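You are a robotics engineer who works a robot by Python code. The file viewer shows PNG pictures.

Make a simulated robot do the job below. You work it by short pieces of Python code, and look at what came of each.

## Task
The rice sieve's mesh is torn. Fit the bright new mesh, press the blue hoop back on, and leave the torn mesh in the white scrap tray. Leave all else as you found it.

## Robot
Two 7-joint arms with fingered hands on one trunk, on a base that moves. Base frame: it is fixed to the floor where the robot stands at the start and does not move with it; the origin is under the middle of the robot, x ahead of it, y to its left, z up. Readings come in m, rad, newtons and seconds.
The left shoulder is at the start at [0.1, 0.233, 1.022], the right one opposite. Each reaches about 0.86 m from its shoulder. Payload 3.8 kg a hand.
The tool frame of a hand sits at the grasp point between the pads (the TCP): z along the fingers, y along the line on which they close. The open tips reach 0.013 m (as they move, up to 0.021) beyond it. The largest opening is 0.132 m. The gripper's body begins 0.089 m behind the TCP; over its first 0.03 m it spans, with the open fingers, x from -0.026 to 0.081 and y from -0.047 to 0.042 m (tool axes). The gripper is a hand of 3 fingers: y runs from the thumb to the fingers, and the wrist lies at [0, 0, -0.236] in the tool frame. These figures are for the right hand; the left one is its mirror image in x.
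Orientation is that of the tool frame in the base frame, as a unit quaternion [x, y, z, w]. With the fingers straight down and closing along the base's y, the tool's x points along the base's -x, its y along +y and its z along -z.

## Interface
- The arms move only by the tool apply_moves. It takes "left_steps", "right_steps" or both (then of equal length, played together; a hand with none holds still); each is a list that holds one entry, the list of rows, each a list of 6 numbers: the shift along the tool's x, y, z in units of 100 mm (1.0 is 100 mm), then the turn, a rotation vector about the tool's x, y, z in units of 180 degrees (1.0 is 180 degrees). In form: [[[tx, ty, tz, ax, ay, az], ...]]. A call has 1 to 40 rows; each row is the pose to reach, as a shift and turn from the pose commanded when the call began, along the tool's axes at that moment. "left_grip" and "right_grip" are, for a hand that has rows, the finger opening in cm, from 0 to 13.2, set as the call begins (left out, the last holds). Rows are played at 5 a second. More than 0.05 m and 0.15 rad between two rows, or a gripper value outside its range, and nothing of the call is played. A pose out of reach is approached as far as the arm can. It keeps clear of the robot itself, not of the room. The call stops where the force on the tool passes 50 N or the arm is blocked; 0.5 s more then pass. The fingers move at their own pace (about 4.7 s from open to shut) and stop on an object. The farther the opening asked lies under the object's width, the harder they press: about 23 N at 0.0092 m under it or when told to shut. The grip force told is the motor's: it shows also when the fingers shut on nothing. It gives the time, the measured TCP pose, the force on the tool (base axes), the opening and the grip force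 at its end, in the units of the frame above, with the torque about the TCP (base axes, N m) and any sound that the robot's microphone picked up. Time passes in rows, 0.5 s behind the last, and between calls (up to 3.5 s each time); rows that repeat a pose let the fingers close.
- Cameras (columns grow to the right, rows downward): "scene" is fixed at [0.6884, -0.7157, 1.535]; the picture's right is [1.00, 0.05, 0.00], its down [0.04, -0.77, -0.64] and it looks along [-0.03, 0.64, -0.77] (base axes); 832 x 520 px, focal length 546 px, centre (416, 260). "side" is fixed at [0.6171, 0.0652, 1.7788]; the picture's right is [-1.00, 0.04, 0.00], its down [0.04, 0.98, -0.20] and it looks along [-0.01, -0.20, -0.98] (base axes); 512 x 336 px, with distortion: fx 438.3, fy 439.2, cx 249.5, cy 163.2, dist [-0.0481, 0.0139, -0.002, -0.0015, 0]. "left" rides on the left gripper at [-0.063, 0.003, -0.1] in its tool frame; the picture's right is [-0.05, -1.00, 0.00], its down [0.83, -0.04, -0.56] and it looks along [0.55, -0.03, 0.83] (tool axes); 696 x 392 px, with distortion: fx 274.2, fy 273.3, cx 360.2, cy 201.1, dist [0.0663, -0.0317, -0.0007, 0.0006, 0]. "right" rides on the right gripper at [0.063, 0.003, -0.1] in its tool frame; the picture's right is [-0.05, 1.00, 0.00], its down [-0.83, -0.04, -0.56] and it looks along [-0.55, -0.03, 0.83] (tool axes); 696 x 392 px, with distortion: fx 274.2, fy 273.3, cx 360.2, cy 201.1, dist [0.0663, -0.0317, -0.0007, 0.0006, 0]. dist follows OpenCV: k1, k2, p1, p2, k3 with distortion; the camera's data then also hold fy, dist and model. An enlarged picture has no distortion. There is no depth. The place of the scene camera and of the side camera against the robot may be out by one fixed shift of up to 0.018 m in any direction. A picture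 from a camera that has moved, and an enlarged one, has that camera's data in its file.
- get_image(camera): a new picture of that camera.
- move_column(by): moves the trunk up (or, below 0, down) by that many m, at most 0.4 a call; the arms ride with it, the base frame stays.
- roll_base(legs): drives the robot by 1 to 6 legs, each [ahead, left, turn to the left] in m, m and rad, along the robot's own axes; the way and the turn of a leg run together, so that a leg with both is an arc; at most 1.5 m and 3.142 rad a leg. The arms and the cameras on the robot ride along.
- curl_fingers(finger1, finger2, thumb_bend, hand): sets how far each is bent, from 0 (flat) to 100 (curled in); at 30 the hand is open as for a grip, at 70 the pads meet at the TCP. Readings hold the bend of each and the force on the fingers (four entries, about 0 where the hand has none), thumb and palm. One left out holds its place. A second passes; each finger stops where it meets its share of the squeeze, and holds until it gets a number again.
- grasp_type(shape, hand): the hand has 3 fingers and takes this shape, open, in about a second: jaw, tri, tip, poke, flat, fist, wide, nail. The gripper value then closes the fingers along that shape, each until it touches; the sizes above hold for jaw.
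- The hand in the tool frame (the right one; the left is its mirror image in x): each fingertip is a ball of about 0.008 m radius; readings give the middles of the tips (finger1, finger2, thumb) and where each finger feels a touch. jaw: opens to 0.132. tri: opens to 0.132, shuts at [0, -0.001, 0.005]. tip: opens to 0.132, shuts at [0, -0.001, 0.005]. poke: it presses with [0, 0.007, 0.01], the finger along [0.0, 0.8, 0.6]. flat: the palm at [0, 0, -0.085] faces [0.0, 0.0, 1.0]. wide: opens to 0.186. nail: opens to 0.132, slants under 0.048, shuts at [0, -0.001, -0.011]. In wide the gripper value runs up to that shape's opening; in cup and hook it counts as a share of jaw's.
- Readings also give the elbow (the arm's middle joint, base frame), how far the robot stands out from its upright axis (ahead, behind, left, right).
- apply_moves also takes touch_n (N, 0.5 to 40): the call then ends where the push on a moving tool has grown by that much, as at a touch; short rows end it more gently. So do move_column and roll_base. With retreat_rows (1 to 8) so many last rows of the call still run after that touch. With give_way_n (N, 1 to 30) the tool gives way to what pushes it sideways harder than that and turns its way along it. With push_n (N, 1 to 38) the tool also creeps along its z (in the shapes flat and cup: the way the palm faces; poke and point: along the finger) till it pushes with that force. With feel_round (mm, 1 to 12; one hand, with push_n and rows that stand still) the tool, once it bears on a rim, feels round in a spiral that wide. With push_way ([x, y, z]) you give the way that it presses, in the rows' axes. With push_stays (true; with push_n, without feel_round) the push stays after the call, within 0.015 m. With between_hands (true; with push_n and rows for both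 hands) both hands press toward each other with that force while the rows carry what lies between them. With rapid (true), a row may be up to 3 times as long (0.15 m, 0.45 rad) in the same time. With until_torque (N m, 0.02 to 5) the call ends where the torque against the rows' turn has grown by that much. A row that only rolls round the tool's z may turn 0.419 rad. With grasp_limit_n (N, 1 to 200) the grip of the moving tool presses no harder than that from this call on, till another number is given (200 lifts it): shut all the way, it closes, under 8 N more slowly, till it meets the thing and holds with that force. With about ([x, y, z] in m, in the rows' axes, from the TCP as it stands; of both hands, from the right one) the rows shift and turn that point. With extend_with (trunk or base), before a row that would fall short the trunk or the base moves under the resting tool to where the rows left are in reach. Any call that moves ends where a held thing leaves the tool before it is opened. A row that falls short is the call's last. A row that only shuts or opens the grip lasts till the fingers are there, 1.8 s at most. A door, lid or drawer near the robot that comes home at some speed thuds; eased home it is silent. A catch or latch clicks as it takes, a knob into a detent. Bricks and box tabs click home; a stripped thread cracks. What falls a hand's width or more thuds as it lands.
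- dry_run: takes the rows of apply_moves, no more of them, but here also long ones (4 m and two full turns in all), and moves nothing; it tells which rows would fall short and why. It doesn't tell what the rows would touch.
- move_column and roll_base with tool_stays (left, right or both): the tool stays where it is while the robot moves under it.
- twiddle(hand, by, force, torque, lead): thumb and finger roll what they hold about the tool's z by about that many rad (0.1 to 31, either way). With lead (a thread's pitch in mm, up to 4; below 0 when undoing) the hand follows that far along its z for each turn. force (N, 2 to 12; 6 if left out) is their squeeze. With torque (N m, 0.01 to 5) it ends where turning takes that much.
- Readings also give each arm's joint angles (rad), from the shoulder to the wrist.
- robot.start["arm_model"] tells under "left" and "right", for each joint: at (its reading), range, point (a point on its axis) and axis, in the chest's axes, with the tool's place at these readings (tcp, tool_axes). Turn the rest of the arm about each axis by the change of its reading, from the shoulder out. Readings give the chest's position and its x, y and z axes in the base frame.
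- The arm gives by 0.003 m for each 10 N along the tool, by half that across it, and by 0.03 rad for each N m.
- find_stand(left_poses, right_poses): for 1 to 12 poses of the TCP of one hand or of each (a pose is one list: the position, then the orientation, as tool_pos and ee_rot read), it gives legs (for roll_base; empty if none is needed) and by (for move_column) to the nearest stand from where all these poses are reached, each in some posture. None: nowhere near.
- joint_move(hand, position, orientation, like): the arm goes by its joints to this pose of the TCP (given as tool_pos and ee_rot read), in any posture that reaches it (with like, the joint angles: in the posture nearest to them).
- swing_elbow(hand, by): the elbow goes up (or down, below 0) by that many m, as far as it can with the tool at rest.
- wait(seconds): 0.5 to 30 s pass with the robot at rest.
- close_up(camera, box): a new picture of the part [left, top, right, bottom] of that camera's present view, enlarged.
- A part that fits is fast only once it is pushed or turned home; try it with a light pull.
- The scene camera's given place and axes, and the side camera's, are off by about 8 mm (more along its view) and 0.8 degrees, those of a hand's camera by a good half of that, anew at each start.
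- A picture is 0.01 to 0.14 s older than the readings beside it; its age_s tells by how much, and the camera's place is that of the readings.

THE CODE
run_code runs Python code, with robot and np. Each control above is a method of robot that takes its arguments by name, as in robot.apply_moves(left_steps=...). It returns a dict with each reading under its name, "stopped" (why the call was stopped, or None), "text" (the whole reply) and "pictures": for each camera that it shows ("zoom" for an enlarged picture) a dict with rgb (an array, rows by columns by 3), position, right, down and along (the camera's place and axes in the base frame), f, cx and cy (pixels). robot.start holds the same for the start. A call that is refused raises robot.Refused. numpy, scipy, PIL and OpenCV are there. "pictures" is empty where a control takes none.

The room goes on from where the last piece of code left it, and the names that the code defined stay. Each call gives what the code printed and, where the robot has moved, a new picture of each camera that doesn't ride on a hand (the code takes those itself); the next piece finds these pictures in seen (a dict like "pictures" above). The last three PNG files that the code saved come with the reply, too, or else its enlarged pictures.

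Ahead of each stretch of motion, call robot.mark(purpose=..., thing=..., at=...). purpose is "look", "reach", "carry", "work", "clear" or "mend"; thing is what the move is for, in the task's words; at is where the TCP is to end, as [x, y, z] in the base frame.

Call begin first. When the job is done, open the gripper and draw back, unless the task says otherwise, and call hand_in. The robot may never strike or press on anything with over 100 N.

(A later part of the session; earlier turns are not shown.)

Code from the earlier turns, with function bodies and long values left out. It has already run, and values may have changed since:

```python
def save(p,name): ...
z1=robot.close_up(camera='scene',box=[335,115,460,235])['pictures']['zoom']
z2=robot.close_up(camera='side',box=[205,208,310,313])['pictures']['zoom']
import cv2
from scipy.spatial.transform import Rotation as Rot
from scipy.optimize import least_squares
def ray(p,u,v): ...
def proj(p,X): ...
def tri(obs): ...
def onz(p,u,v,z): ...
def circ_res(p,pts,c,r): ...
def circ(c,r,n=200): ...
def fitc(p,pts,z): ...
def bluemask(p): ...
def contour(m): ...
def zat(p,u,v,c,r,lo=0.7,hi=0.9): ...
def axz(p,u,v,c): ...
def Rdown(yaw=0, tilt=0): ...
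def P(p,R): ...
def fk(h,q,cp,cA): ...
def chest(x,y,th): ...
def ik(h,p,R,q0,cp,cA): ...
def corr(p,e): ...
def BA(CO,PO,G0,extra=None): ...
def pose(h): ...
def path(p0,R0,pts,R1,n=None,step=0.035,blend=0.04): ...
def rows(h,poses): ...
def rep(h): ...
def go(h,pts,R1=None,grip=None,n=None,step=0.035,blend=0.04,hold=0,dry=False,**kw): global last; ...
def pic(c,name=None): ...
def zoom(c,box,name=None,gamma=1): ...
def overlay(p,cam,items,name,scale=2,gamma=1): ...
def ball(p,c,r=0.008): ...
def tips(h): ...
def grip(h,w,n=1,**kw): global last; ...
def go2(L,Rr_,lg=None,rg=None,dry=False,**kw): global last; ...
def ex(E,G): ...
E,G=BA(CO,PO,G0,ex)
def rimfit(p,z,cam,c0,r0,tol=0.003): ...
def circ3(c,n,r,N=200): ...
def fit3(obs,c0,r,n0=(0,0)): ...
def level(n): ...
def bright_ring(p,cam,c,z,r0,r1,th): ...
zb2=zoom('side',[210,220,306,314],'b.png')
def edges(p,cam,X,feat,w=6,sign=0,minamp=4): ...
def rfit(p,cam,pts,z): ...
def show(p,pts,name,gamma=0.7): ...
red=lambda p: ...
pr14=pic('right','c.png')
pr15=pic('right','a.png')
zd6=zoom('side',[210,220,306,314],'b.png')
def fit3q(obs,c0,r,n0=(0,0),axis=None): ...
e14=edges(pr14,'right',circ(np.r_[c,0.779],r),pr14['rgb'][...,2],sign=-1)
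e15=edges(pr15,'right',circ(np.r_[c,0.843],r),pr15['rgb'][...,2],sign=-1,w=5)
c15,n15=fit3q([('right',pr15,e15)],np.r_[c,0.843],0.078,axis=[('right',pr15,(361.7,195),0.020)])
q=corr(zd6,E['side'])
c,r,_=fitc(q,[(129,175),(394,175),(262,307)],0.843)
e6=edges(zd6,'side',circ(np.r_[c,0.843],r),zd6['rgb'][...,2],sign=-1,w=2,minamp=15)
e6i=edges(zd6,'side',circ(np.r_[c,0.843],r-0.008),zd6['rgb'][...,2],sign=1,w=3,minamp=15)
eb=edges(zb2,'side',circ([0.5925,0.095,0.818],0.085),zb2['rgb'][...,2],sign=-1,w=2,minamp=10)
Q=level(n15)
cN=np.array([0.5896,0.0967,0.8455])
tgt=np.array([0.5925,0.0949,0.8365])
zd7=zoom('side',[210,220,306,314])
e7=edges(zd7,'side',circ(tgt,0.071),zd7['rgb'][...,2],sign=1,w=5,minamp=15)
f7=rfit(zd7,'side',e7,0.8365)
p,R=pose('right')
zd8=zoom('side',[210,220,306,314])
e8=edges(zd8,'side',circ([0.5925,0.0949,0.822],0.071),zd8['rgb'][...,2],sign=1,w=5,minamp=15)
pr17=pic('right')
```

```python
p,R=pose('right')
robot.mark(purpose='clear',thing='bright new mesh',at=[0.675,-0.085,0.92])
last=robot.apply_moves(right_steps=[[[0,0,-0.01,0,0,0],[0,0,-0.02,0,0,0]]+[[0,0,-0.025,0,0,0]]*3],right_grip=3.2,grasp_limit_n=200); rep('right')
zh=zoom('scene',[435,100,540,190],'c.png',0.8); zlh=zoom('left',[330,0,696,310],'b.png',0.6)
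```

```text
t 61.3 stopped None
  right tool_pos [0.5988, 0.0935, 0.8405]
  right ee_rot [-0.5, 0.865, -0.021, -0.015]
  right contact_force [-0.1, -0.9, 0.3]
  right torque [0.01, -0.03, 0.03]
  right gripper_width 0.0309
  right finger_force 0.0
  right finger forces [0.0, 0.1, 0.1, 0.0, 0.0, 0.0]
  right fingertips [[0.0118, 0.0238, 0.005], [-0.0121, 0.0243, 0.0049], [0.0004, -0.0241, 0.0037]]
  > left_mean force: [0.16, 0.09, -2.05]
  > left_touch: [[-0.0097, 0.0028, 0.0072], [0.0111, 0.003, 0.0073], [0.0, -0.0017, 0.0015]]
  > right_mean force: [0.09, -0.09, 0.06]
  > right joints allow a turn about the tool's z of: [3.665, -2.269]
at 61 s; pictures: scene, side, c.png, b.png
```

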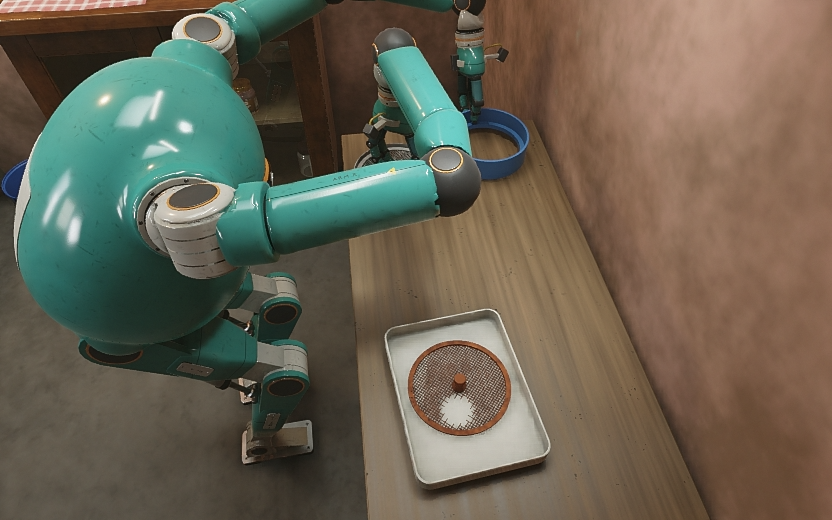

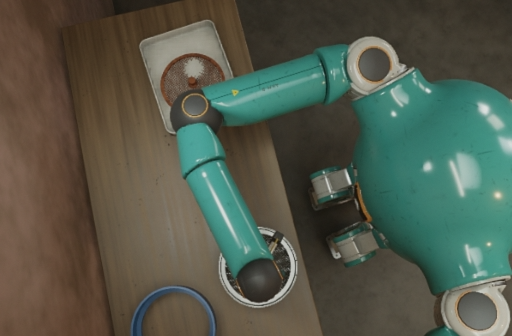

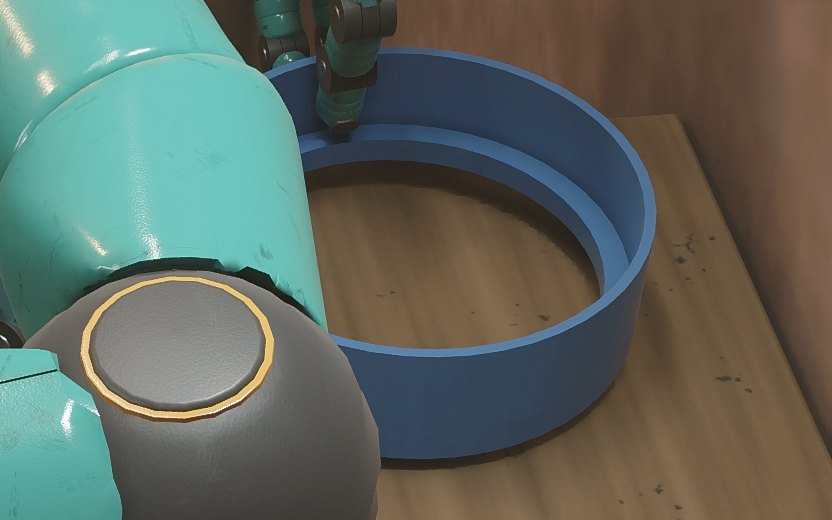

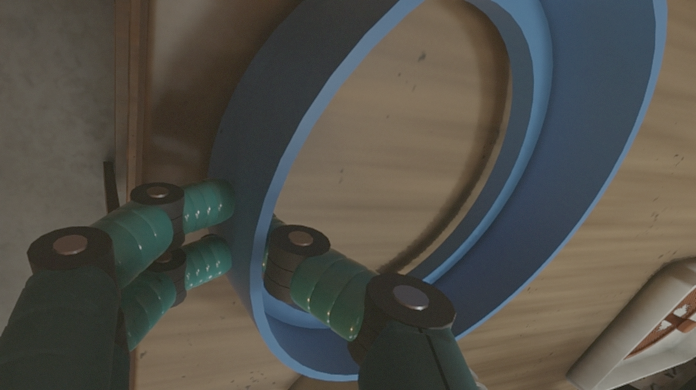

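```python
hc,hn=fit3([('scene',zh,[(657,215),(420,47),(430,357),(266,72),(610,118)]),('left',zlh,[(250,285),(385,0),(668,20),(457,339),(342,381)])],[0.778,0.212,0.83],0.0867)
pL,RLc=pose('left'); Q=level(hn); RH2=Q*RLc; off=Q.apply(hc-pL); print(off)
Bc=np.array([0.5925,0.0949])
hov=np.r_[Bc,0.893]-off
Lp=[(pL,RLc)]*2+path(pL,RLc,[[pL[0],pL[1],0.915],[hov[0],hov[1],0.915],hov],RH2,n=18,blend=0.03)
p,R=pose('right'); RW=Rdown(20)
Rp=path(p,R,[p+[0,0,0.07],[0.675,-0.085,0.92]],RW,n=13,blend=0.035)
Rp2=Rp+[Rp[-1]]*7
print([round(float(np.linalg.norm((a[0]+off-b[0])[:2])),3) for a,b in zip(Lp,Rp2)])
print([(round(float(np.linalg.norm((a[0]+off)[:2]-Bc)),3),round(float(a[0][2]+off[2]-0.047),3)) for a in Lp])
assert np.degrees(np.arccos(hn[2]))<4
robot.mark(purpose='carry',thing='blue hoop',at=list(map(float,hov-[0,0,0.028])))
go2(Lp,Rp)
pl12=pic('left'); pr18=pic('right','a.png'); zd9=zoom('side',[205,215,311,319],'b.png'); zs6=zoom('scene',[335,105,460,230],'c.png',0.7)
```

```text
res [-0.4 -0.2  1.  -0.1  0.3  0.1  0.8  0.4 -0.   0.9]
c [0.7765 0.2152 0.8334] n [ 0.0101 -0.0264  0.9996] tilt 1.619421681122468
[ 0.0262 -0.0802  0.0132]
[0.215, 0.215, 0.215, 0.216, 0.222, 0.232, 0.246, 0.255, 0.253, 0.248, 0.243, 0.237, 0.226, 0.215, 0.206, 0.201, 0.198, 0.198, 0.198, 0.198]
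[(0.22, 0.789), (0.22, 0.789), (0.22, 0.792), (0.22, 0.8), (0.22, 0.813), (0.22, 0.83), (0.22, 0.851), (0.214, 0.872), (0.191, 0.881), (0.164, 0.881), (0.137, 0.881), (0.11, 0.881), (0.083, 0.881), (0.058, 0.881), (0.035, 0.881), (0.015, 0.88), (0.001, 0.87), (0.0, 0.857), (0.0, 0.849), (0.0, 0.846)]
t 65.7 stopped None
  left tool_pos [0.5651, 0.1759, 0.8805]
  left ee_rot [-0.152, 0.974, -0.164, 0.038]
  left contact_force [0.1, -0.1, -1.8]
  left torque [0.13, 0.05, 0.02]
  left gripper_width 0.0
  left finger_force 23.0
  left finger forces [12.8, 11.6, 0.1, 0.0, 24.3, 0.1]
  left fingertips [[-0.0123, 0.0077, 0.005], [0.0121, 0.0078, 0.0058], [-0.0004, -0.0067, 0.0025]]
  > left_touch: [[-0.0105, 0.0022, 0.0066], [0.0105, 0.0029, 0.007], [0.0005, -0.002, 0.0015]]
  > left joints allow a turn about the tool's z of: [2.793, -3.316]
  > right joints allow a turn about the tool's z of: [3.316, -2.793]
t 65.7 stopped None
  right tool_pos [0.674, -0.0839, 0.9195]
  right ee_rot [-0.176, 0.984, 0.001, -0.001]
  right contact_force [-0.7, -0.1, 0.3]
  right torque [-0.02, 0.01, 0.03]
  right gripper_width 0.0325
  right finger_force 0.0
  right finger forces [0.0, 0.0, 0.1, 0.0, 0.0, 0.0]
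  right fingertips [[0.0118, 0.0238, 0.005], [-0.0121, 0.0243, 0.0049], [-0.0002, -0.0251, 0.0042]]
  > left_touch: [[-0.0105, 0.0022, 0.0066], [0.0105, 0.0029, 0.007], [0.0005, -0.002, 0.0015]]
  > left joints allow a turn about the tool's z of: [2.793, -3.316]
  > right joints allow a turn about the tool's z of: [3.316, -2.793]
at 66 s; pictures: scene, side, a.png, b.png, c.png
```

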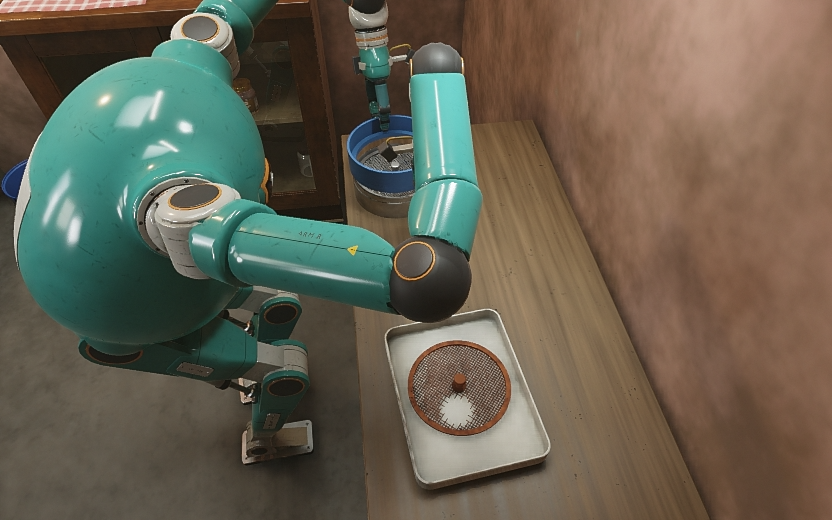

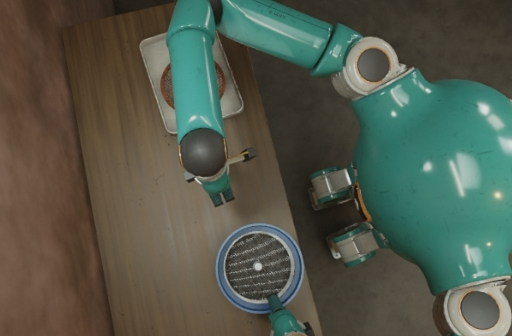

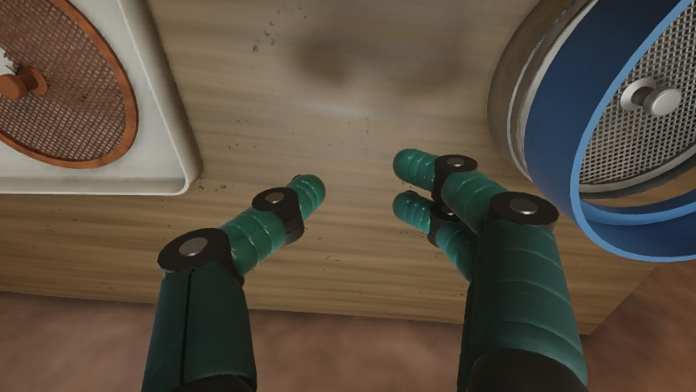

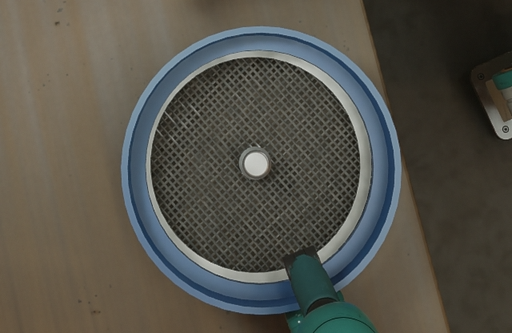

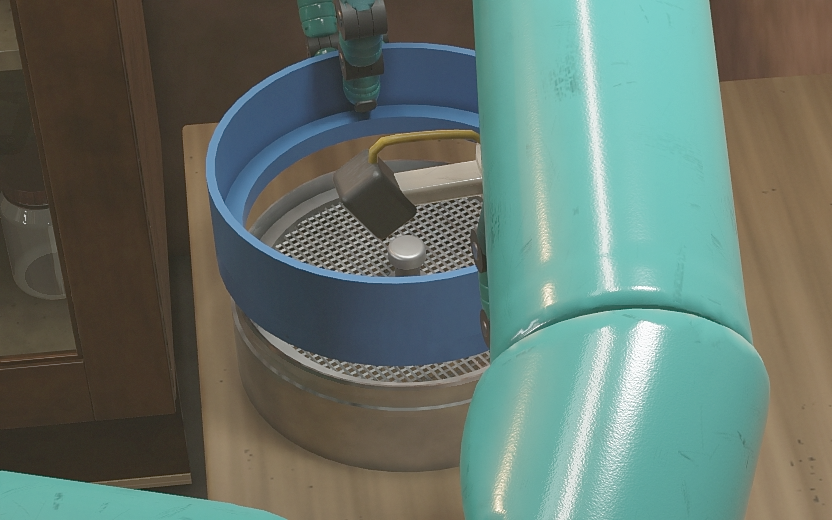

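```python
def hoop_edges(p,cam,c,n,w):
    X=circ3(np.array(c),np.array(n,float),0.0867,240)
    e=edges(p,cam,X,p['rgb'][...,2],sign=-1,w=w,minamp=8)
    m=cv2.dilate(bluemask(p),np.ones((5,5),np.uint8))
    return np.array([x for x in e if m[int(x[1]),int(x[0])]])
def hoopfit(views,c,n=(0,0,1)):
    for w in (8,3):
        obs=[(cam,p,hoop_edges(p,cam,c,n,w if cam!='side' else min(w,5))) for cam,p in views]
        c,n=fit3q(obs,c,0.0867)
    return c,n,obs
print('start'); c0_,n0_,o=hoopfit([('scene',z1),('side',z2)],[0.5949,0.081,0.8655])
print('now'); hc,hn,o=hoopfit([('scene',zs6),('side',zd9)],[0.5905,0.0955,0.893]); show(zs6,o[0][2],'a.png'); show(zd9,o[1][2],'b.png')
print('all'); hc2,hn2,o=hoopfit([('scene',zs6),('side',zd9),('right',pr18)],hc,hn); show(pr18,o[2][2],'c.png')
print('bottom centre',hc-0.047*hn,hc2-0.047*hn2)
e8=edges(zd9,'side',circ([0.5925,0.0949,0.822],0.0706),zd9['rgb'][...,0],sign=1,w=4,minamp=15); print('mesh',rfit(zd9,'side',e8,0.822))
print('base shoulder', proj(corr(zs6,E['scene']),circ([0.5934,0.0945,0.818],0.0846)).max(0),proj(corr(zs6,E['scene']),circ([0.5934,0.0945,0.818],0.0846)).min(0))
```

```text
start
med res 0.32 443 c [0.5948 0.0809 0.8659] n [-0.0018 -0.001   1.    ] tilt 0.1
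med res 0.32 443 c [0.5948 0.0809 0.8659] n [-0.0017 -0.001   1.    ] tilt 0.1
now
med res 0.27 352 c [0.5911 0.0941 0.8957] n [-0.0093  0.0085  0.9999] tilt 0.7
med res 0.28 353 c [0.5911 0.0941 0.8957] n [-0.0092  0.0085  0.9999] tilt 0.7
all
med res 0.52 442 c [0.5914 0.0939 0.8951] n [0.0049 0.0036 1.    ] tilt 0.4
med res 0.4 403 c [0.5912 0.094  0.8954] n [-0.0006  0.0081  1.    ] tilt 0.5
bottom centre [0.5915 0.0937 0.8487] [0.5912 0.0937 0.8484]
mesh (array([0.5929, 0.0941, 0.0707]), 0.06, 188)
base shoulder [585.7114 411.0576] [230.4206 173.3759]
at 66 s; pictures: a.png, b.png, c.png
```

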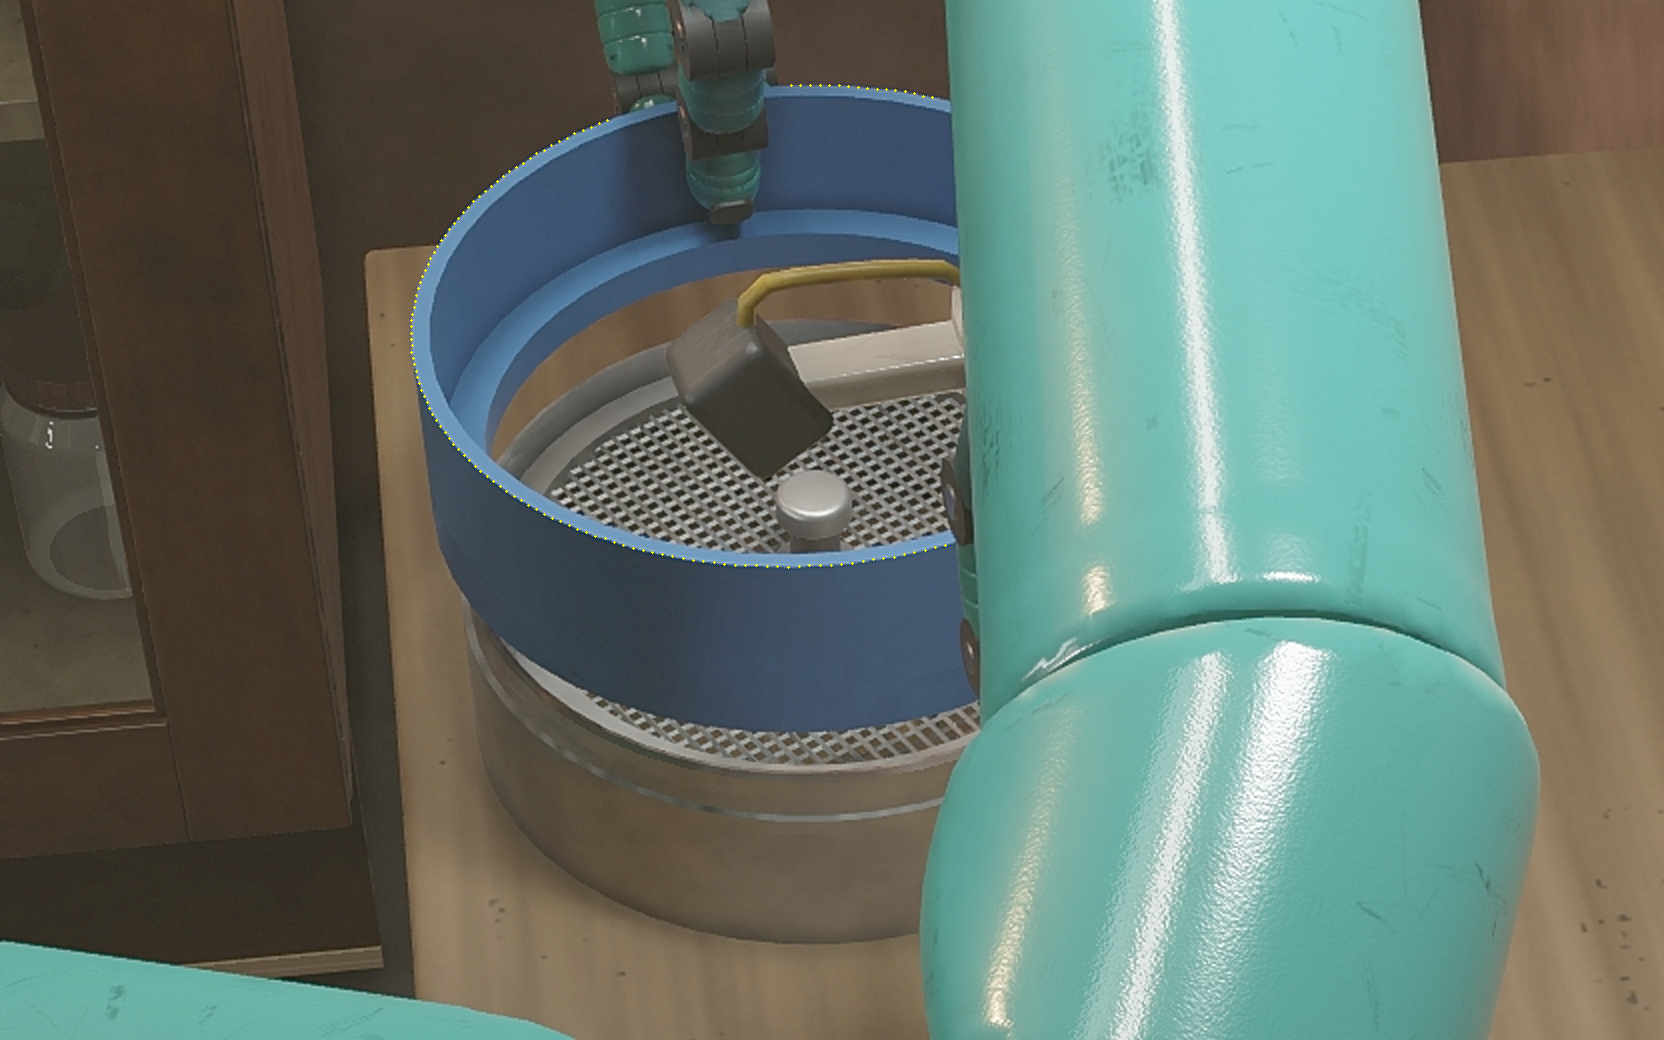

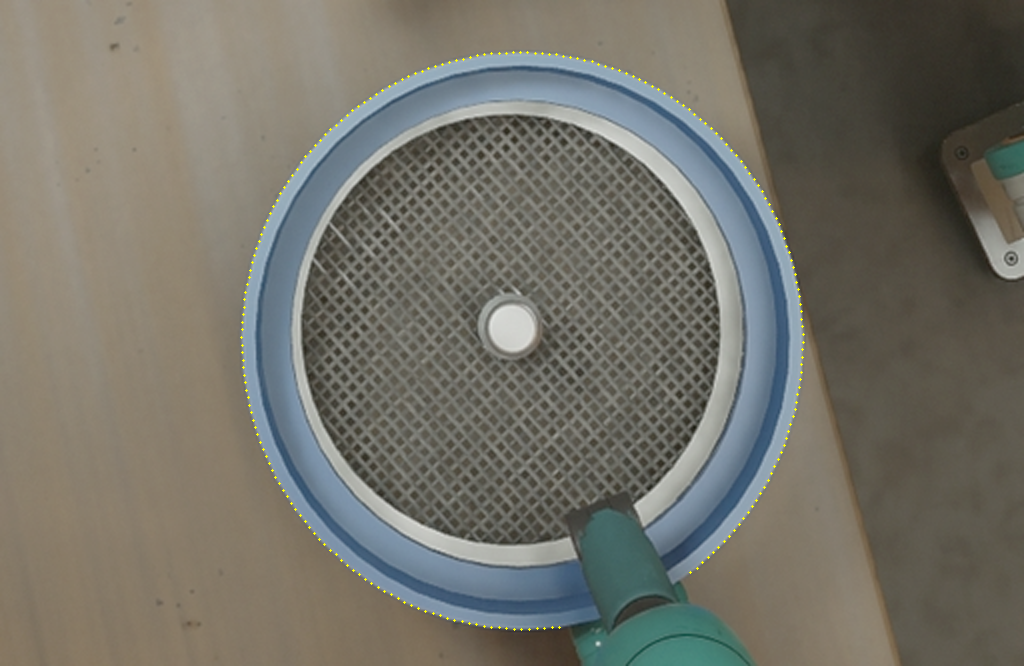

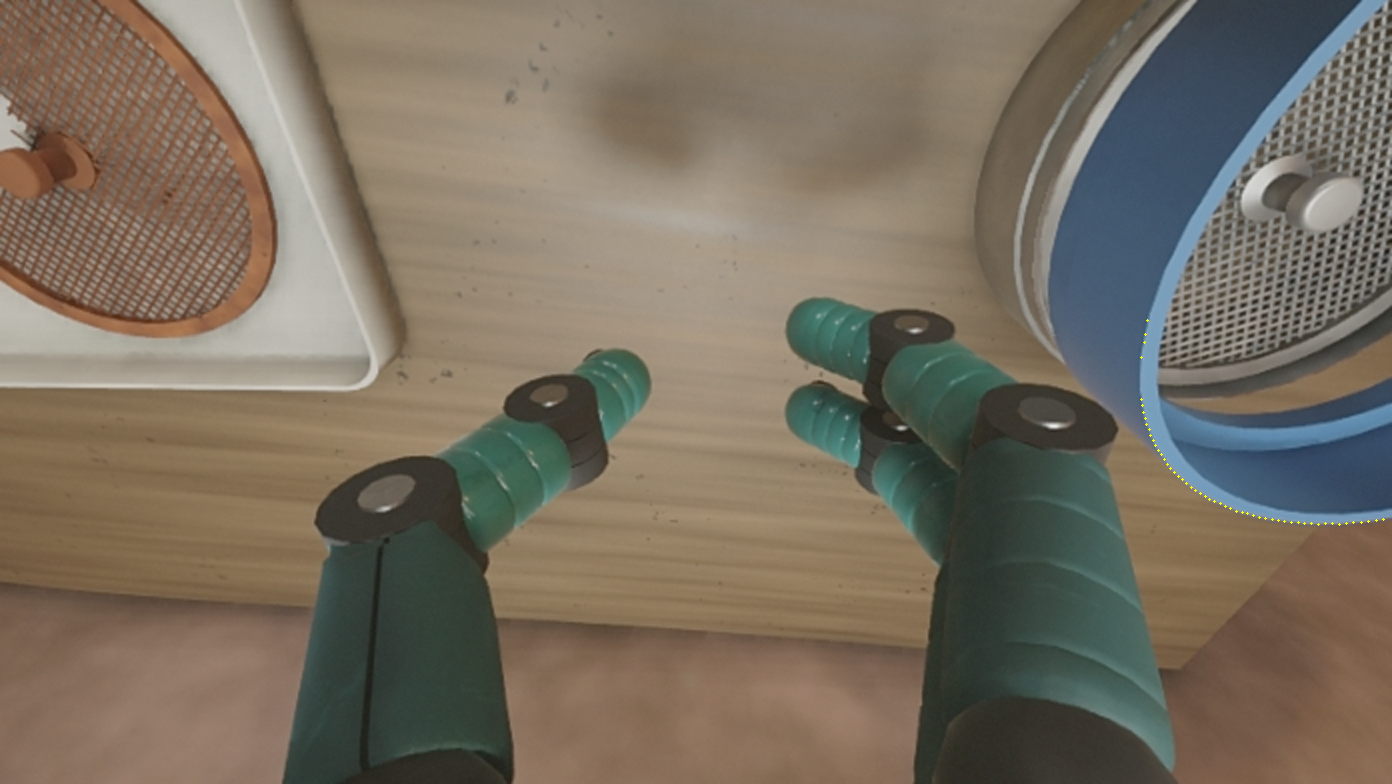

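```python
Bc=np.array([0.5927,0.0945])
p,R=pose('left')
go('left',[p+[0.0013,0.0008,-0.016]],R,n=4)
def measure(c,n=(0,0,1)):
    global zd_,zs_
    zd_=zoom('side',[205,215,311,319],'b.png'); zs_=zoom('scene',[335,105,460,230],'c.png',0.7)
    c,n,o=hoopfit([('scene',zs_),('side',zd_)],c,n); print('bottom centre',c-0.047*n); return c,n
hc,hn=measure(hc+[0.0013,0.0008,-0.016],hn)
```

```text
t 67.0 stopped None
  left tool_pos [0.5672, 0.1757, 0.8652]
  left ee_rot [-0.152, 0.974, -0.164, 0.038]
  left contact_force [-0.4, -0.6, -2.2]
  left torque [0.16, 0.05, 0.01]
  left gripper_width 0.0
  left finger_force 22.7
  left finger forces [13.0, 12.0, 0.1, 0.0, 24.9, 0.0]
  left fingertips [[-0.0123, 0.0077, 0.005], [0.0121, 0.0078, 0.0058], [-0.0004, -0.0067, 0.0025]]
  > left_touch: [[-0.0101, 0.0037, 0.0062], [0.0112, 0.0018, 0.0071], [-0.0003, -0.0024, 0.0023]]
  > left joints allow a turn about the tool's z of: [2.793, -3.316]
med res 0.29 351 c [0.5926 0.0943 0.8819] n [-0.0133  0.0218  0.9997] tilt 1.5
med res 0.28 351 c [0.5926 0.0943 0.8819] n [-0.0134  0.022   0.9997] tilt 1.5
bottom centre [0.5932 0.0932 0.8349]
at 67 s; pictures: scene, side, b.png, c.png
```

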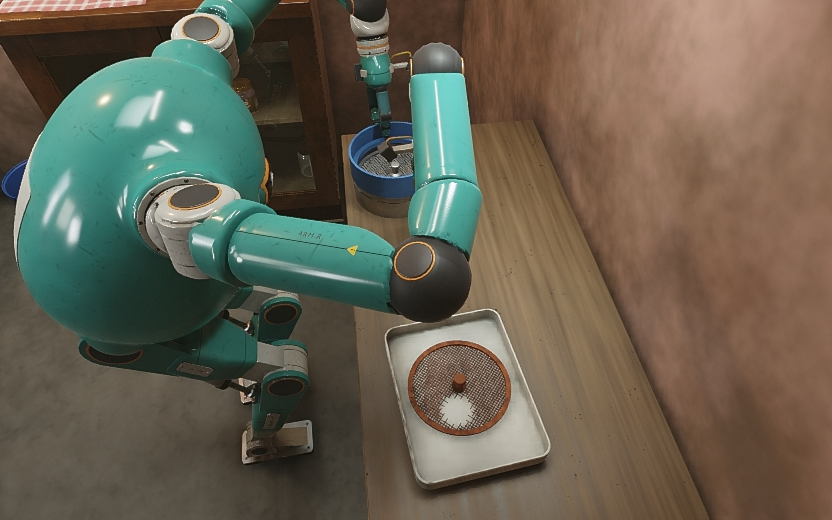

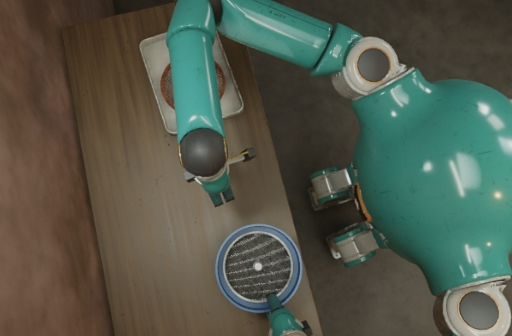

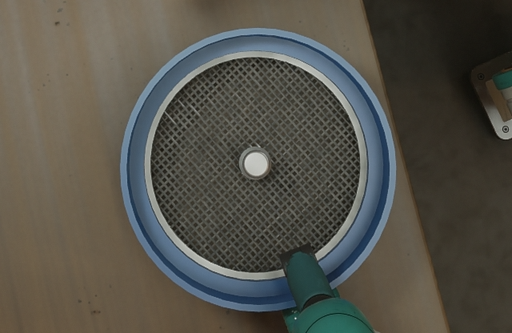

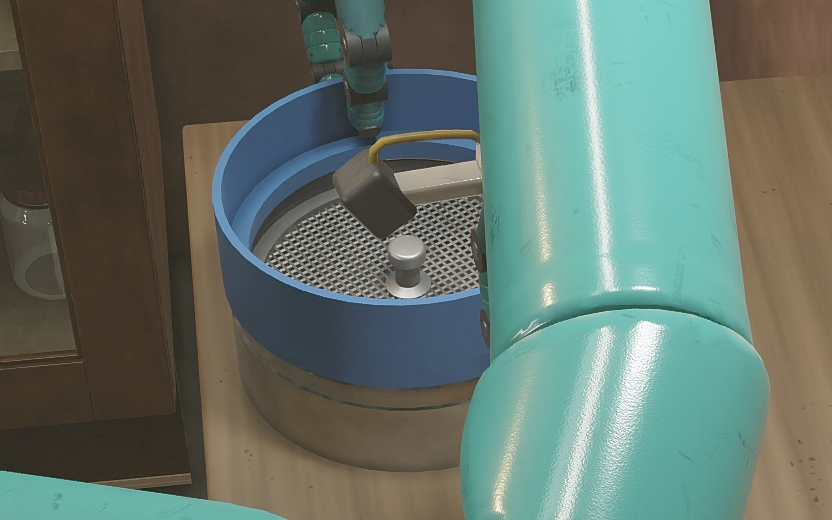

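```python
p,R=pose('left'); Q=Rot.from_rotvec(level(hn).as_rotvec()*0.8); b=hc-0.047*hn
p1=np.r_[Bc,0.8325]+Q.apply(p-b); print(p1-p)
ps=path(p,R,[p1],Q*R,n=2)+[(p1-[0,0,0.0025*i],Q*R) for i in range(1,7)]
last=robot.apply_moves(left_steps=rows('left',ps),touch_n=6); rep('left')
hc,hn=measure(hc+(pose('left')[0]-p)*[0,0,1])
pr19=pic('right','a.png')
```

```text
[-0.0002  0.0007 -0.0007]
t 69.0 stopped None
  left tool_pos [0.5659, 0.1766, 0.852]
  left ee_rot [-0.153, 0.975, -0.157, 0.035]
  left contact_force [-0.1, 0.6, 2.3]
  left torque [0.12, 0.06, 0.0]
  left gripper_width 0.0
  left finger_force 23.0
  left finger forces [13.3, 12.0, 0.0, 0.0, 25.0, 0.0]
  left fingertips [[-0.0123, 0.0077, 0.005], [0.0121, 0.0078, 0.0058], [-0.0004, -0.0067, 0.0025]]
  > left_touch: [[-0.0102, 0.0031, 0.0057], [0.0113, 0.0028, 0.0059], [-0.0001, -0.0014, 0.0022]]
  > left joints allow a turn about the tool's z of: [2.793, -3.316]
med res 0.33 321 c [0.5923 0.0962 0.8694] n [-0.0191  0.0394  0.999 ] tilt 2.5
med res 0.28 353 c [0.5923 0.0962 0.8693] n [-0.0176  0.0386  0.9991] tilt 2.4
bottom centre [0.5932 0.0944 0.8223]
at 69 s; pictures: scene, side, b.png, c.png, a.png
```

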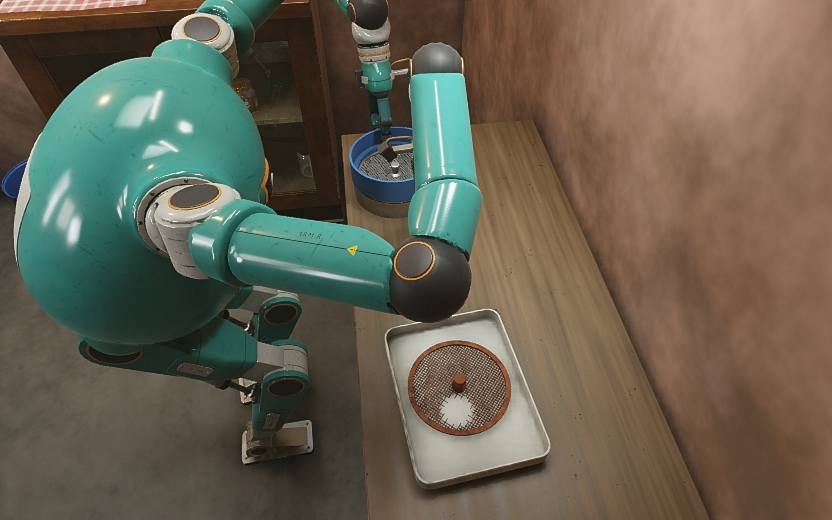

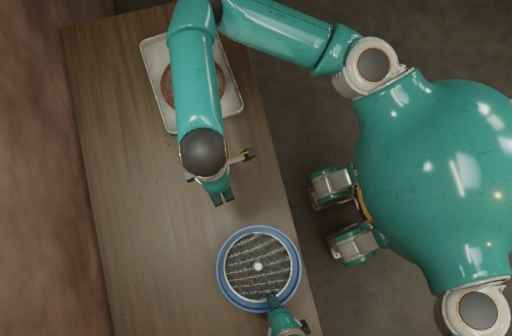

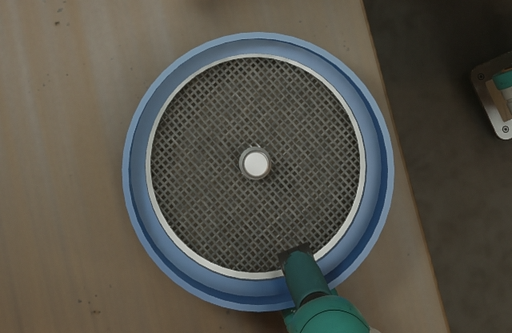

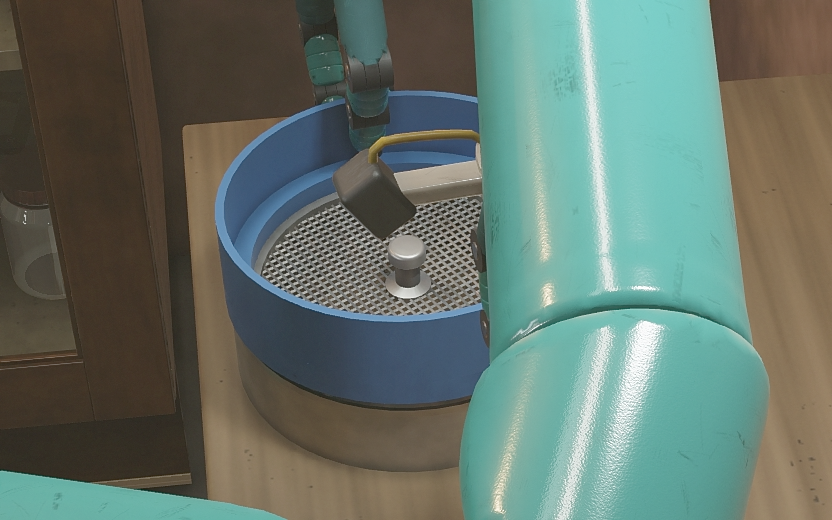

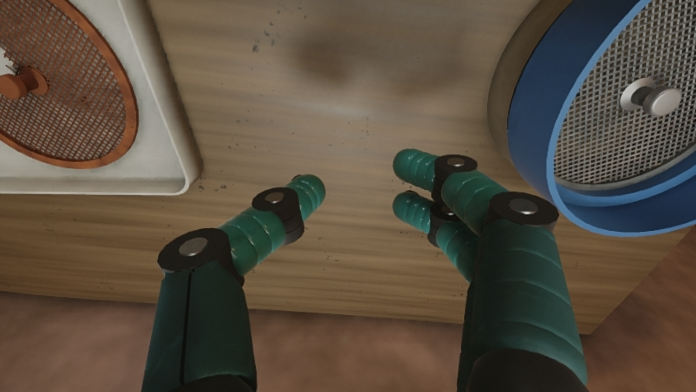

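```python
pL,RLc=pose('left'); Q=Rot.from_rotvec(level(hn).as_rotvec()*1.6)
Lp=path(pL,RLc,[pL+[0,0,0.0002]],Q*RLc,n=6)
RR=Rdown(18); u=RR.apply([0,1,0]); gR=np.r_[Bc,0.855]-0.0848*u; print(gR)
p,R=pose('right')
Rp=path(p,R,[[gR[0],gR[1],0.915],gR+[0,0,0.030]],RR,n=8,blend=0.025)
robot.mark(purpose='reach',thing='blue hoop',at=list(map(float,gR)))
go2(Lp,Rp,rg=2.4)
pr20=pic('right'); overlay(pr20,'right',[circ(np.r_[Bc,0.8657],0.0867)],'a.png',gamma=0.8)
hc,hn=measure(np.r_[Bc,0.866])
```

```text
[0.6189 0.0139 0.855 ]
t 71.0 stopped None
  left tool_pos [0.5659, 0.1764, 0.8518]
  left ee_rot [-0.152, 0.98, -0.126, 0.027]
  left contact_force [1.1, -0.3, 3.3]
  left torque [0.12, 0.05, 0.04]
  left gripper_width 0.0006
  left finger_force 23.3
  left finger forces [13.3, 11.5, 0.0, 0.1, 24.8, 0.1]
  left fingertips [[-0.0123, 0.0077, 0.005], [0.0121, 0.0078, 0.0058], [-0.0004, -0.0067, 0.0025]]
  > left_touch: [[-0.0102, 0.0036, 0.0063], [0.0116, 0.0029, 0.0059], [0.0003, -0.0011, 0.0021]]
  > left joints allow a turn about the tool's z of: [2.793, -3.316]
  > right joints allow a turn about the tool's z of: [2.967, -2.967]
t 71.0 stopped None
  right tool_pos [0.6193, 0.0134, 0.8854]
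  right ee_rot [-0.155, 0.988, 0.0, 0.0]
  right contact_force [-1.0, 0.9, -1.5]
  right torque [0.01, 0.04, -0.01]
  right gripper_width 0.0249
  right finger_force 0.1
  right finger forces [0.0, 0.1, 0.1, 0.0, 0.0, 0.0]
  right fingertips [[0.0119, 0.0202, 0.0051], [-0.0114, 0.0199, 0.0049], [-0.0003, -0.0212, 0.0043]]
  > left_touch: [[-0.0102, 0.0036, 0.0063], [0.0116, 0.0029, 0.0059], [0.0003, -0.0011, 0.0021]]
  > left joints allow a turn about the tool's z of: [2.793, -3.316]
  > right joints allow a turn about the tool's z of: [2.967, -2.967]
med res 0.42 238 c [0.5917 0.0969 0.8722] n [-0.0544  0.0587  0.9968] tilt 4.6
med res 0.4 248 c [0.5917 0.097  0.8716] n [-0.0491  0.0516  0.9975] tilt 4.1
bottom centre [0.594  0.0946 0.8248]
at 71 s; pictures: scene, side, a.png, b.png, c.png
```

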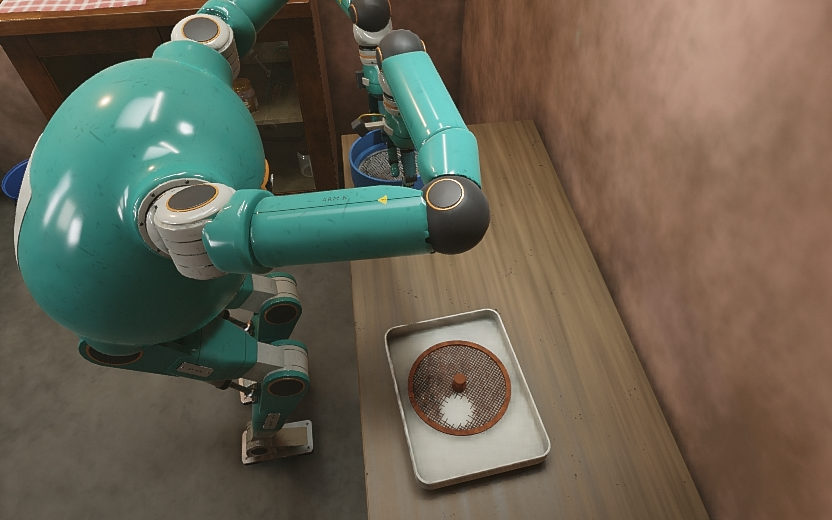

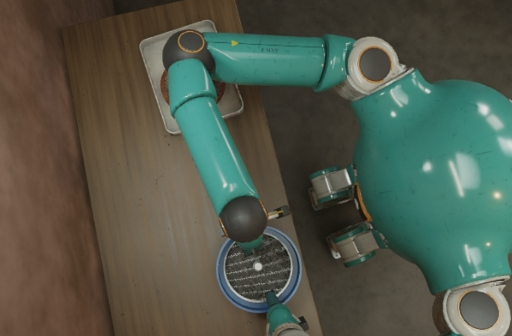

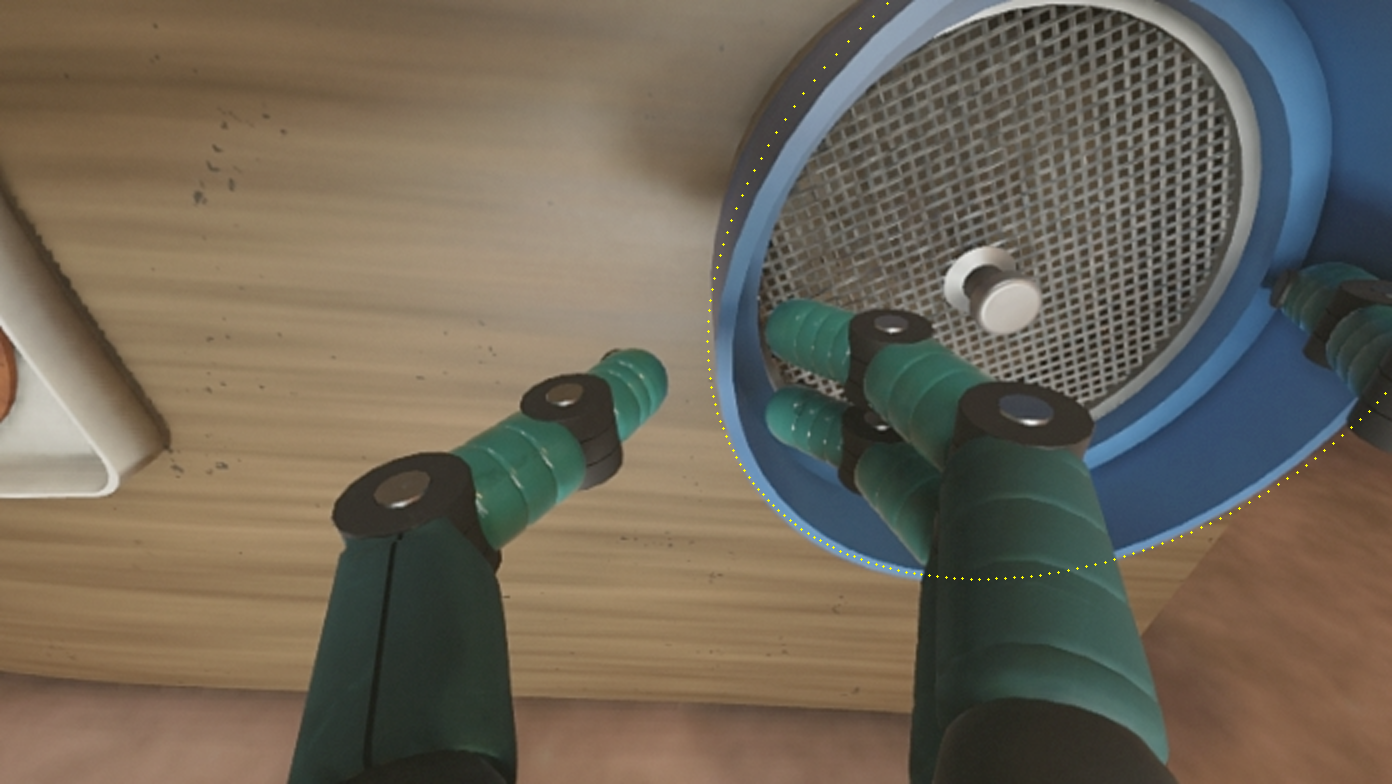

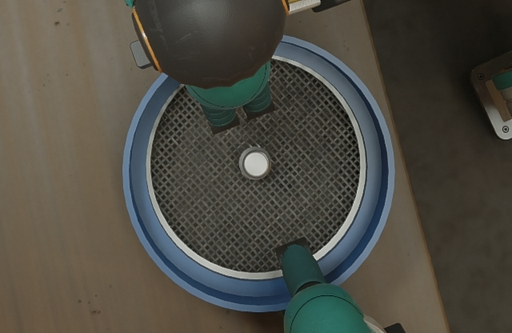

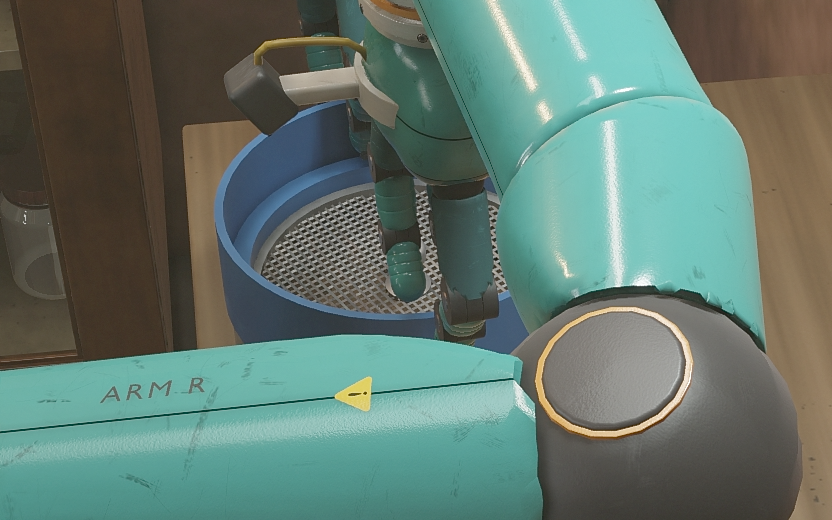

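```python
p,R=pose('right')
go('right',[np.r_[gR[:2]+0.0006*u[:2],0.860]],RR,n=4,grip=1.6)
grip('right',0)
print('left',last['left_contact_force'],last['left_torque'])
pr21=pic('right','a.png')
hc,hn=measure(np.r_[Bc+[0,0.0015],0.869],(-0.017,0.038,1))
```

```text
t 72.2 stopped None
  right tool_pos [0.6186, 0.0148, 0.8599]
  right ee_rot [-0.155, 0.988, 0.0, 0.0]
  right contact_force [-0.1, -0.2, -0.1]
  right torque [0.02, -0.02, 0.0]
  right gripper_width 0.0158
  right finger_force 0.1
  right finger forces [0.1, 0.0, 0.1, 0.0, 0.0, 0.0]
  right fingertips [[0.0119, 0.0152, 0.0053], [-0.0119, 0.0165, 0.0057], [-0.0003, -0.0168, 0.0035]]
  > left_touch: [[-0.0099, 0.0024, 0.0053], [0.0116, 0.0024, 0.0061], [0.001, -0.0009, 0.0017]]
  > right joints allow a turn about the tool's z of: [2.967, -2.967]
t 73.7 stopped None
  right tool_pos [0.6189, 0.0144, 0.8603]
  right ee_rot [-0.155, 0.988, 0.0, 0.0]
  right contact_force [1.0, -1.4, -0.4]
  right torque [-0.02, 0.03, -0.07]
  right gripper_width 0.0
  right finger_force 23.1
  right finger forces [11.5, 10.2, 0.0, 0.0, 22.9, 0.1]
  right fingertips [[0.0125, 0.0075, 0.0046], [-0.0116, 0.0075, 0.0052], [-0.0002, -0.0076, 0.0044]]
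  > left_mean force: [-0.16, 0.45, 3.08]
  > left_touch: [[-0.0101, 0.0026, 0.0061], [0.0112, 0.0022, 0.0055], [0.0, -0.0023, 0.0019]]
  > right_mean force: [0.05, -0.35, 0.12]
  > right_touch: [[0.013, 0.0016, 0.0052], [-0.0118, 0.0017, 0.0043], [0.0004, -0.0023, 0.0033]]
  > right joints allow a turn about the tool's z of: [2.967, -2.967]
left [0.6, 0.6, 3.0] [0.13, 0.05, 0.03]
med res 0.43 271 c [0.5919 0.0967 0.8698] n [-0.0266  0.0304  0.9992] tilt 2.3
med res 0.45 269 c [0.5919 0.0966 0.8701] n [-0.0302  0.0298  0.9991] tilt 2.4
bottom centre [0.5933 0.0952 0.8231]
at 74 s; pictures: scene, side, a.png, b.png, c.png
```

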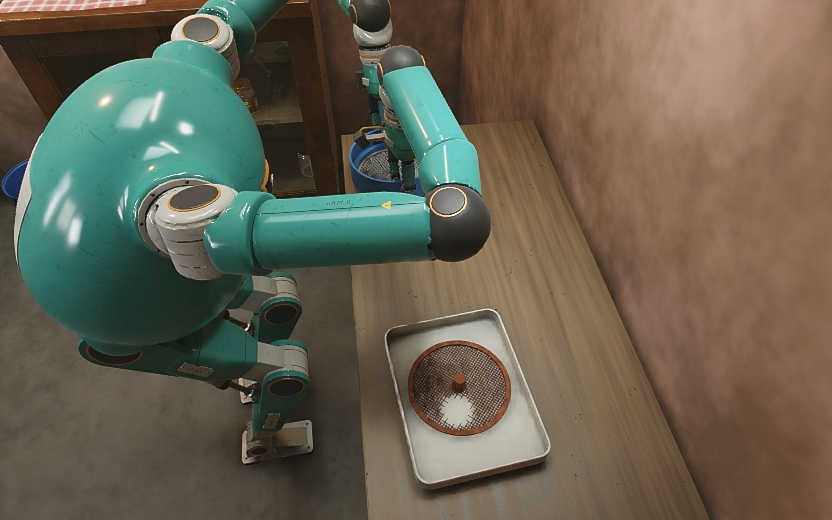

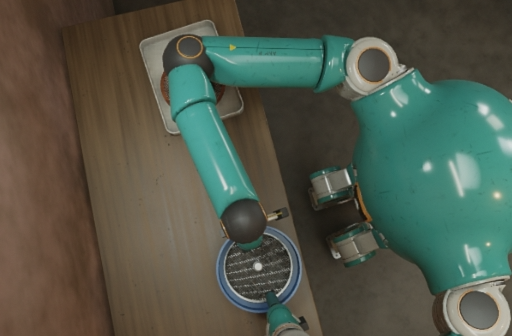

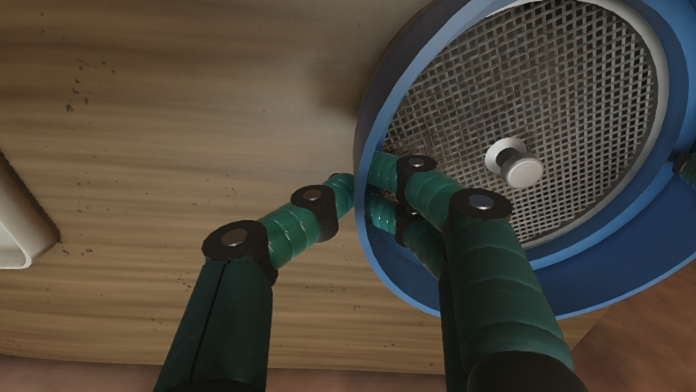

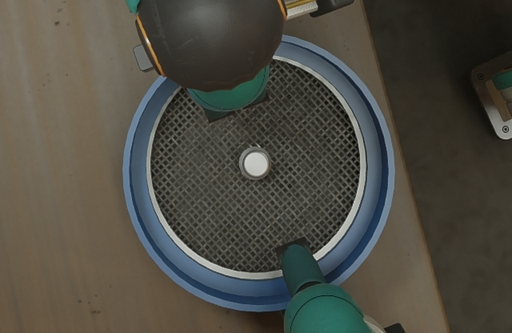

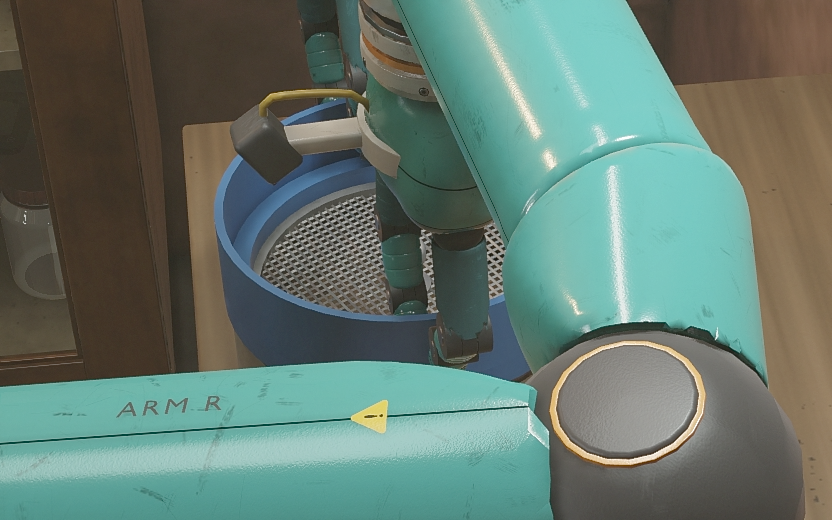

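```python
p,R=pose('right')
robot.mark(purpose='work',thing='blue hoop',at=list(map(float,p-[0,0,0.008])))
ps=[(p-[0,0,0.002*i],R) for i in range(1,7)]
last=robot.apply_moves(right_steps=rows('right',ps),touch_n=14); rep('right')
print('left',last['left_tool_pos'],last['left_contact_force'],last['left_torque'])
pr22=pic('right','a.png')
hc,hn=measure(np.r_[Bc,0.867])
```

```text
t 75.1 stopped None
  right tool_pos [0.6181, 0.0133, 0.8524]
  right ee_rot [-0.154, 0.988, 0.001, 0.003]
  right contact_force [2.7, -5.5, 13.0]
  right torque [-0.04, 0.03, -0.06]
  right gripper_width 0.0
  right finger_force 22.9
  right finger forces [13.4, 10.4, 0.0, 0.0, 28.6, 0.0]
  right fingertips [[0.0125, 0.0075, 0.0046], [-0.0124, 0.0078, 0.0045], [-0.0002, -0.0076, 0.0044]]
  > left_touch: [[-0.0102, 0.0024, 0.0056], [0.0102, 0.0022, 0.0058], [0.0001, -0.0017, 0.0019]]
  > right_touch: [[0.0124, 0.0019, 0.0053], [-0.0124, 0.0005, 0.0039], [-0.0002, -0.0018, 0.0046]]
  > right joints allow a turn about the tool's z of: [2.967, -2.967]
  > heard: snap
left [0.5669, 0.1757, 0.8514] [1.1, -0.6, 2.6] [0.16, 0.08, -0.01]
med res 0.44 265 c [0.5925 0.0949 0.8673] n [-0.0185 -0.0092  0.9998] tilt 1.2
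med res 0.35 261 c [0.5925 0.0947 0.8685] n [-0.0258 -0.0196  0.9995] tilt 1.9
bottom centre [0.5937 0.0956 0.8215]
at 75 s; pictures: scene, side, a.png, b.png, c.png
```

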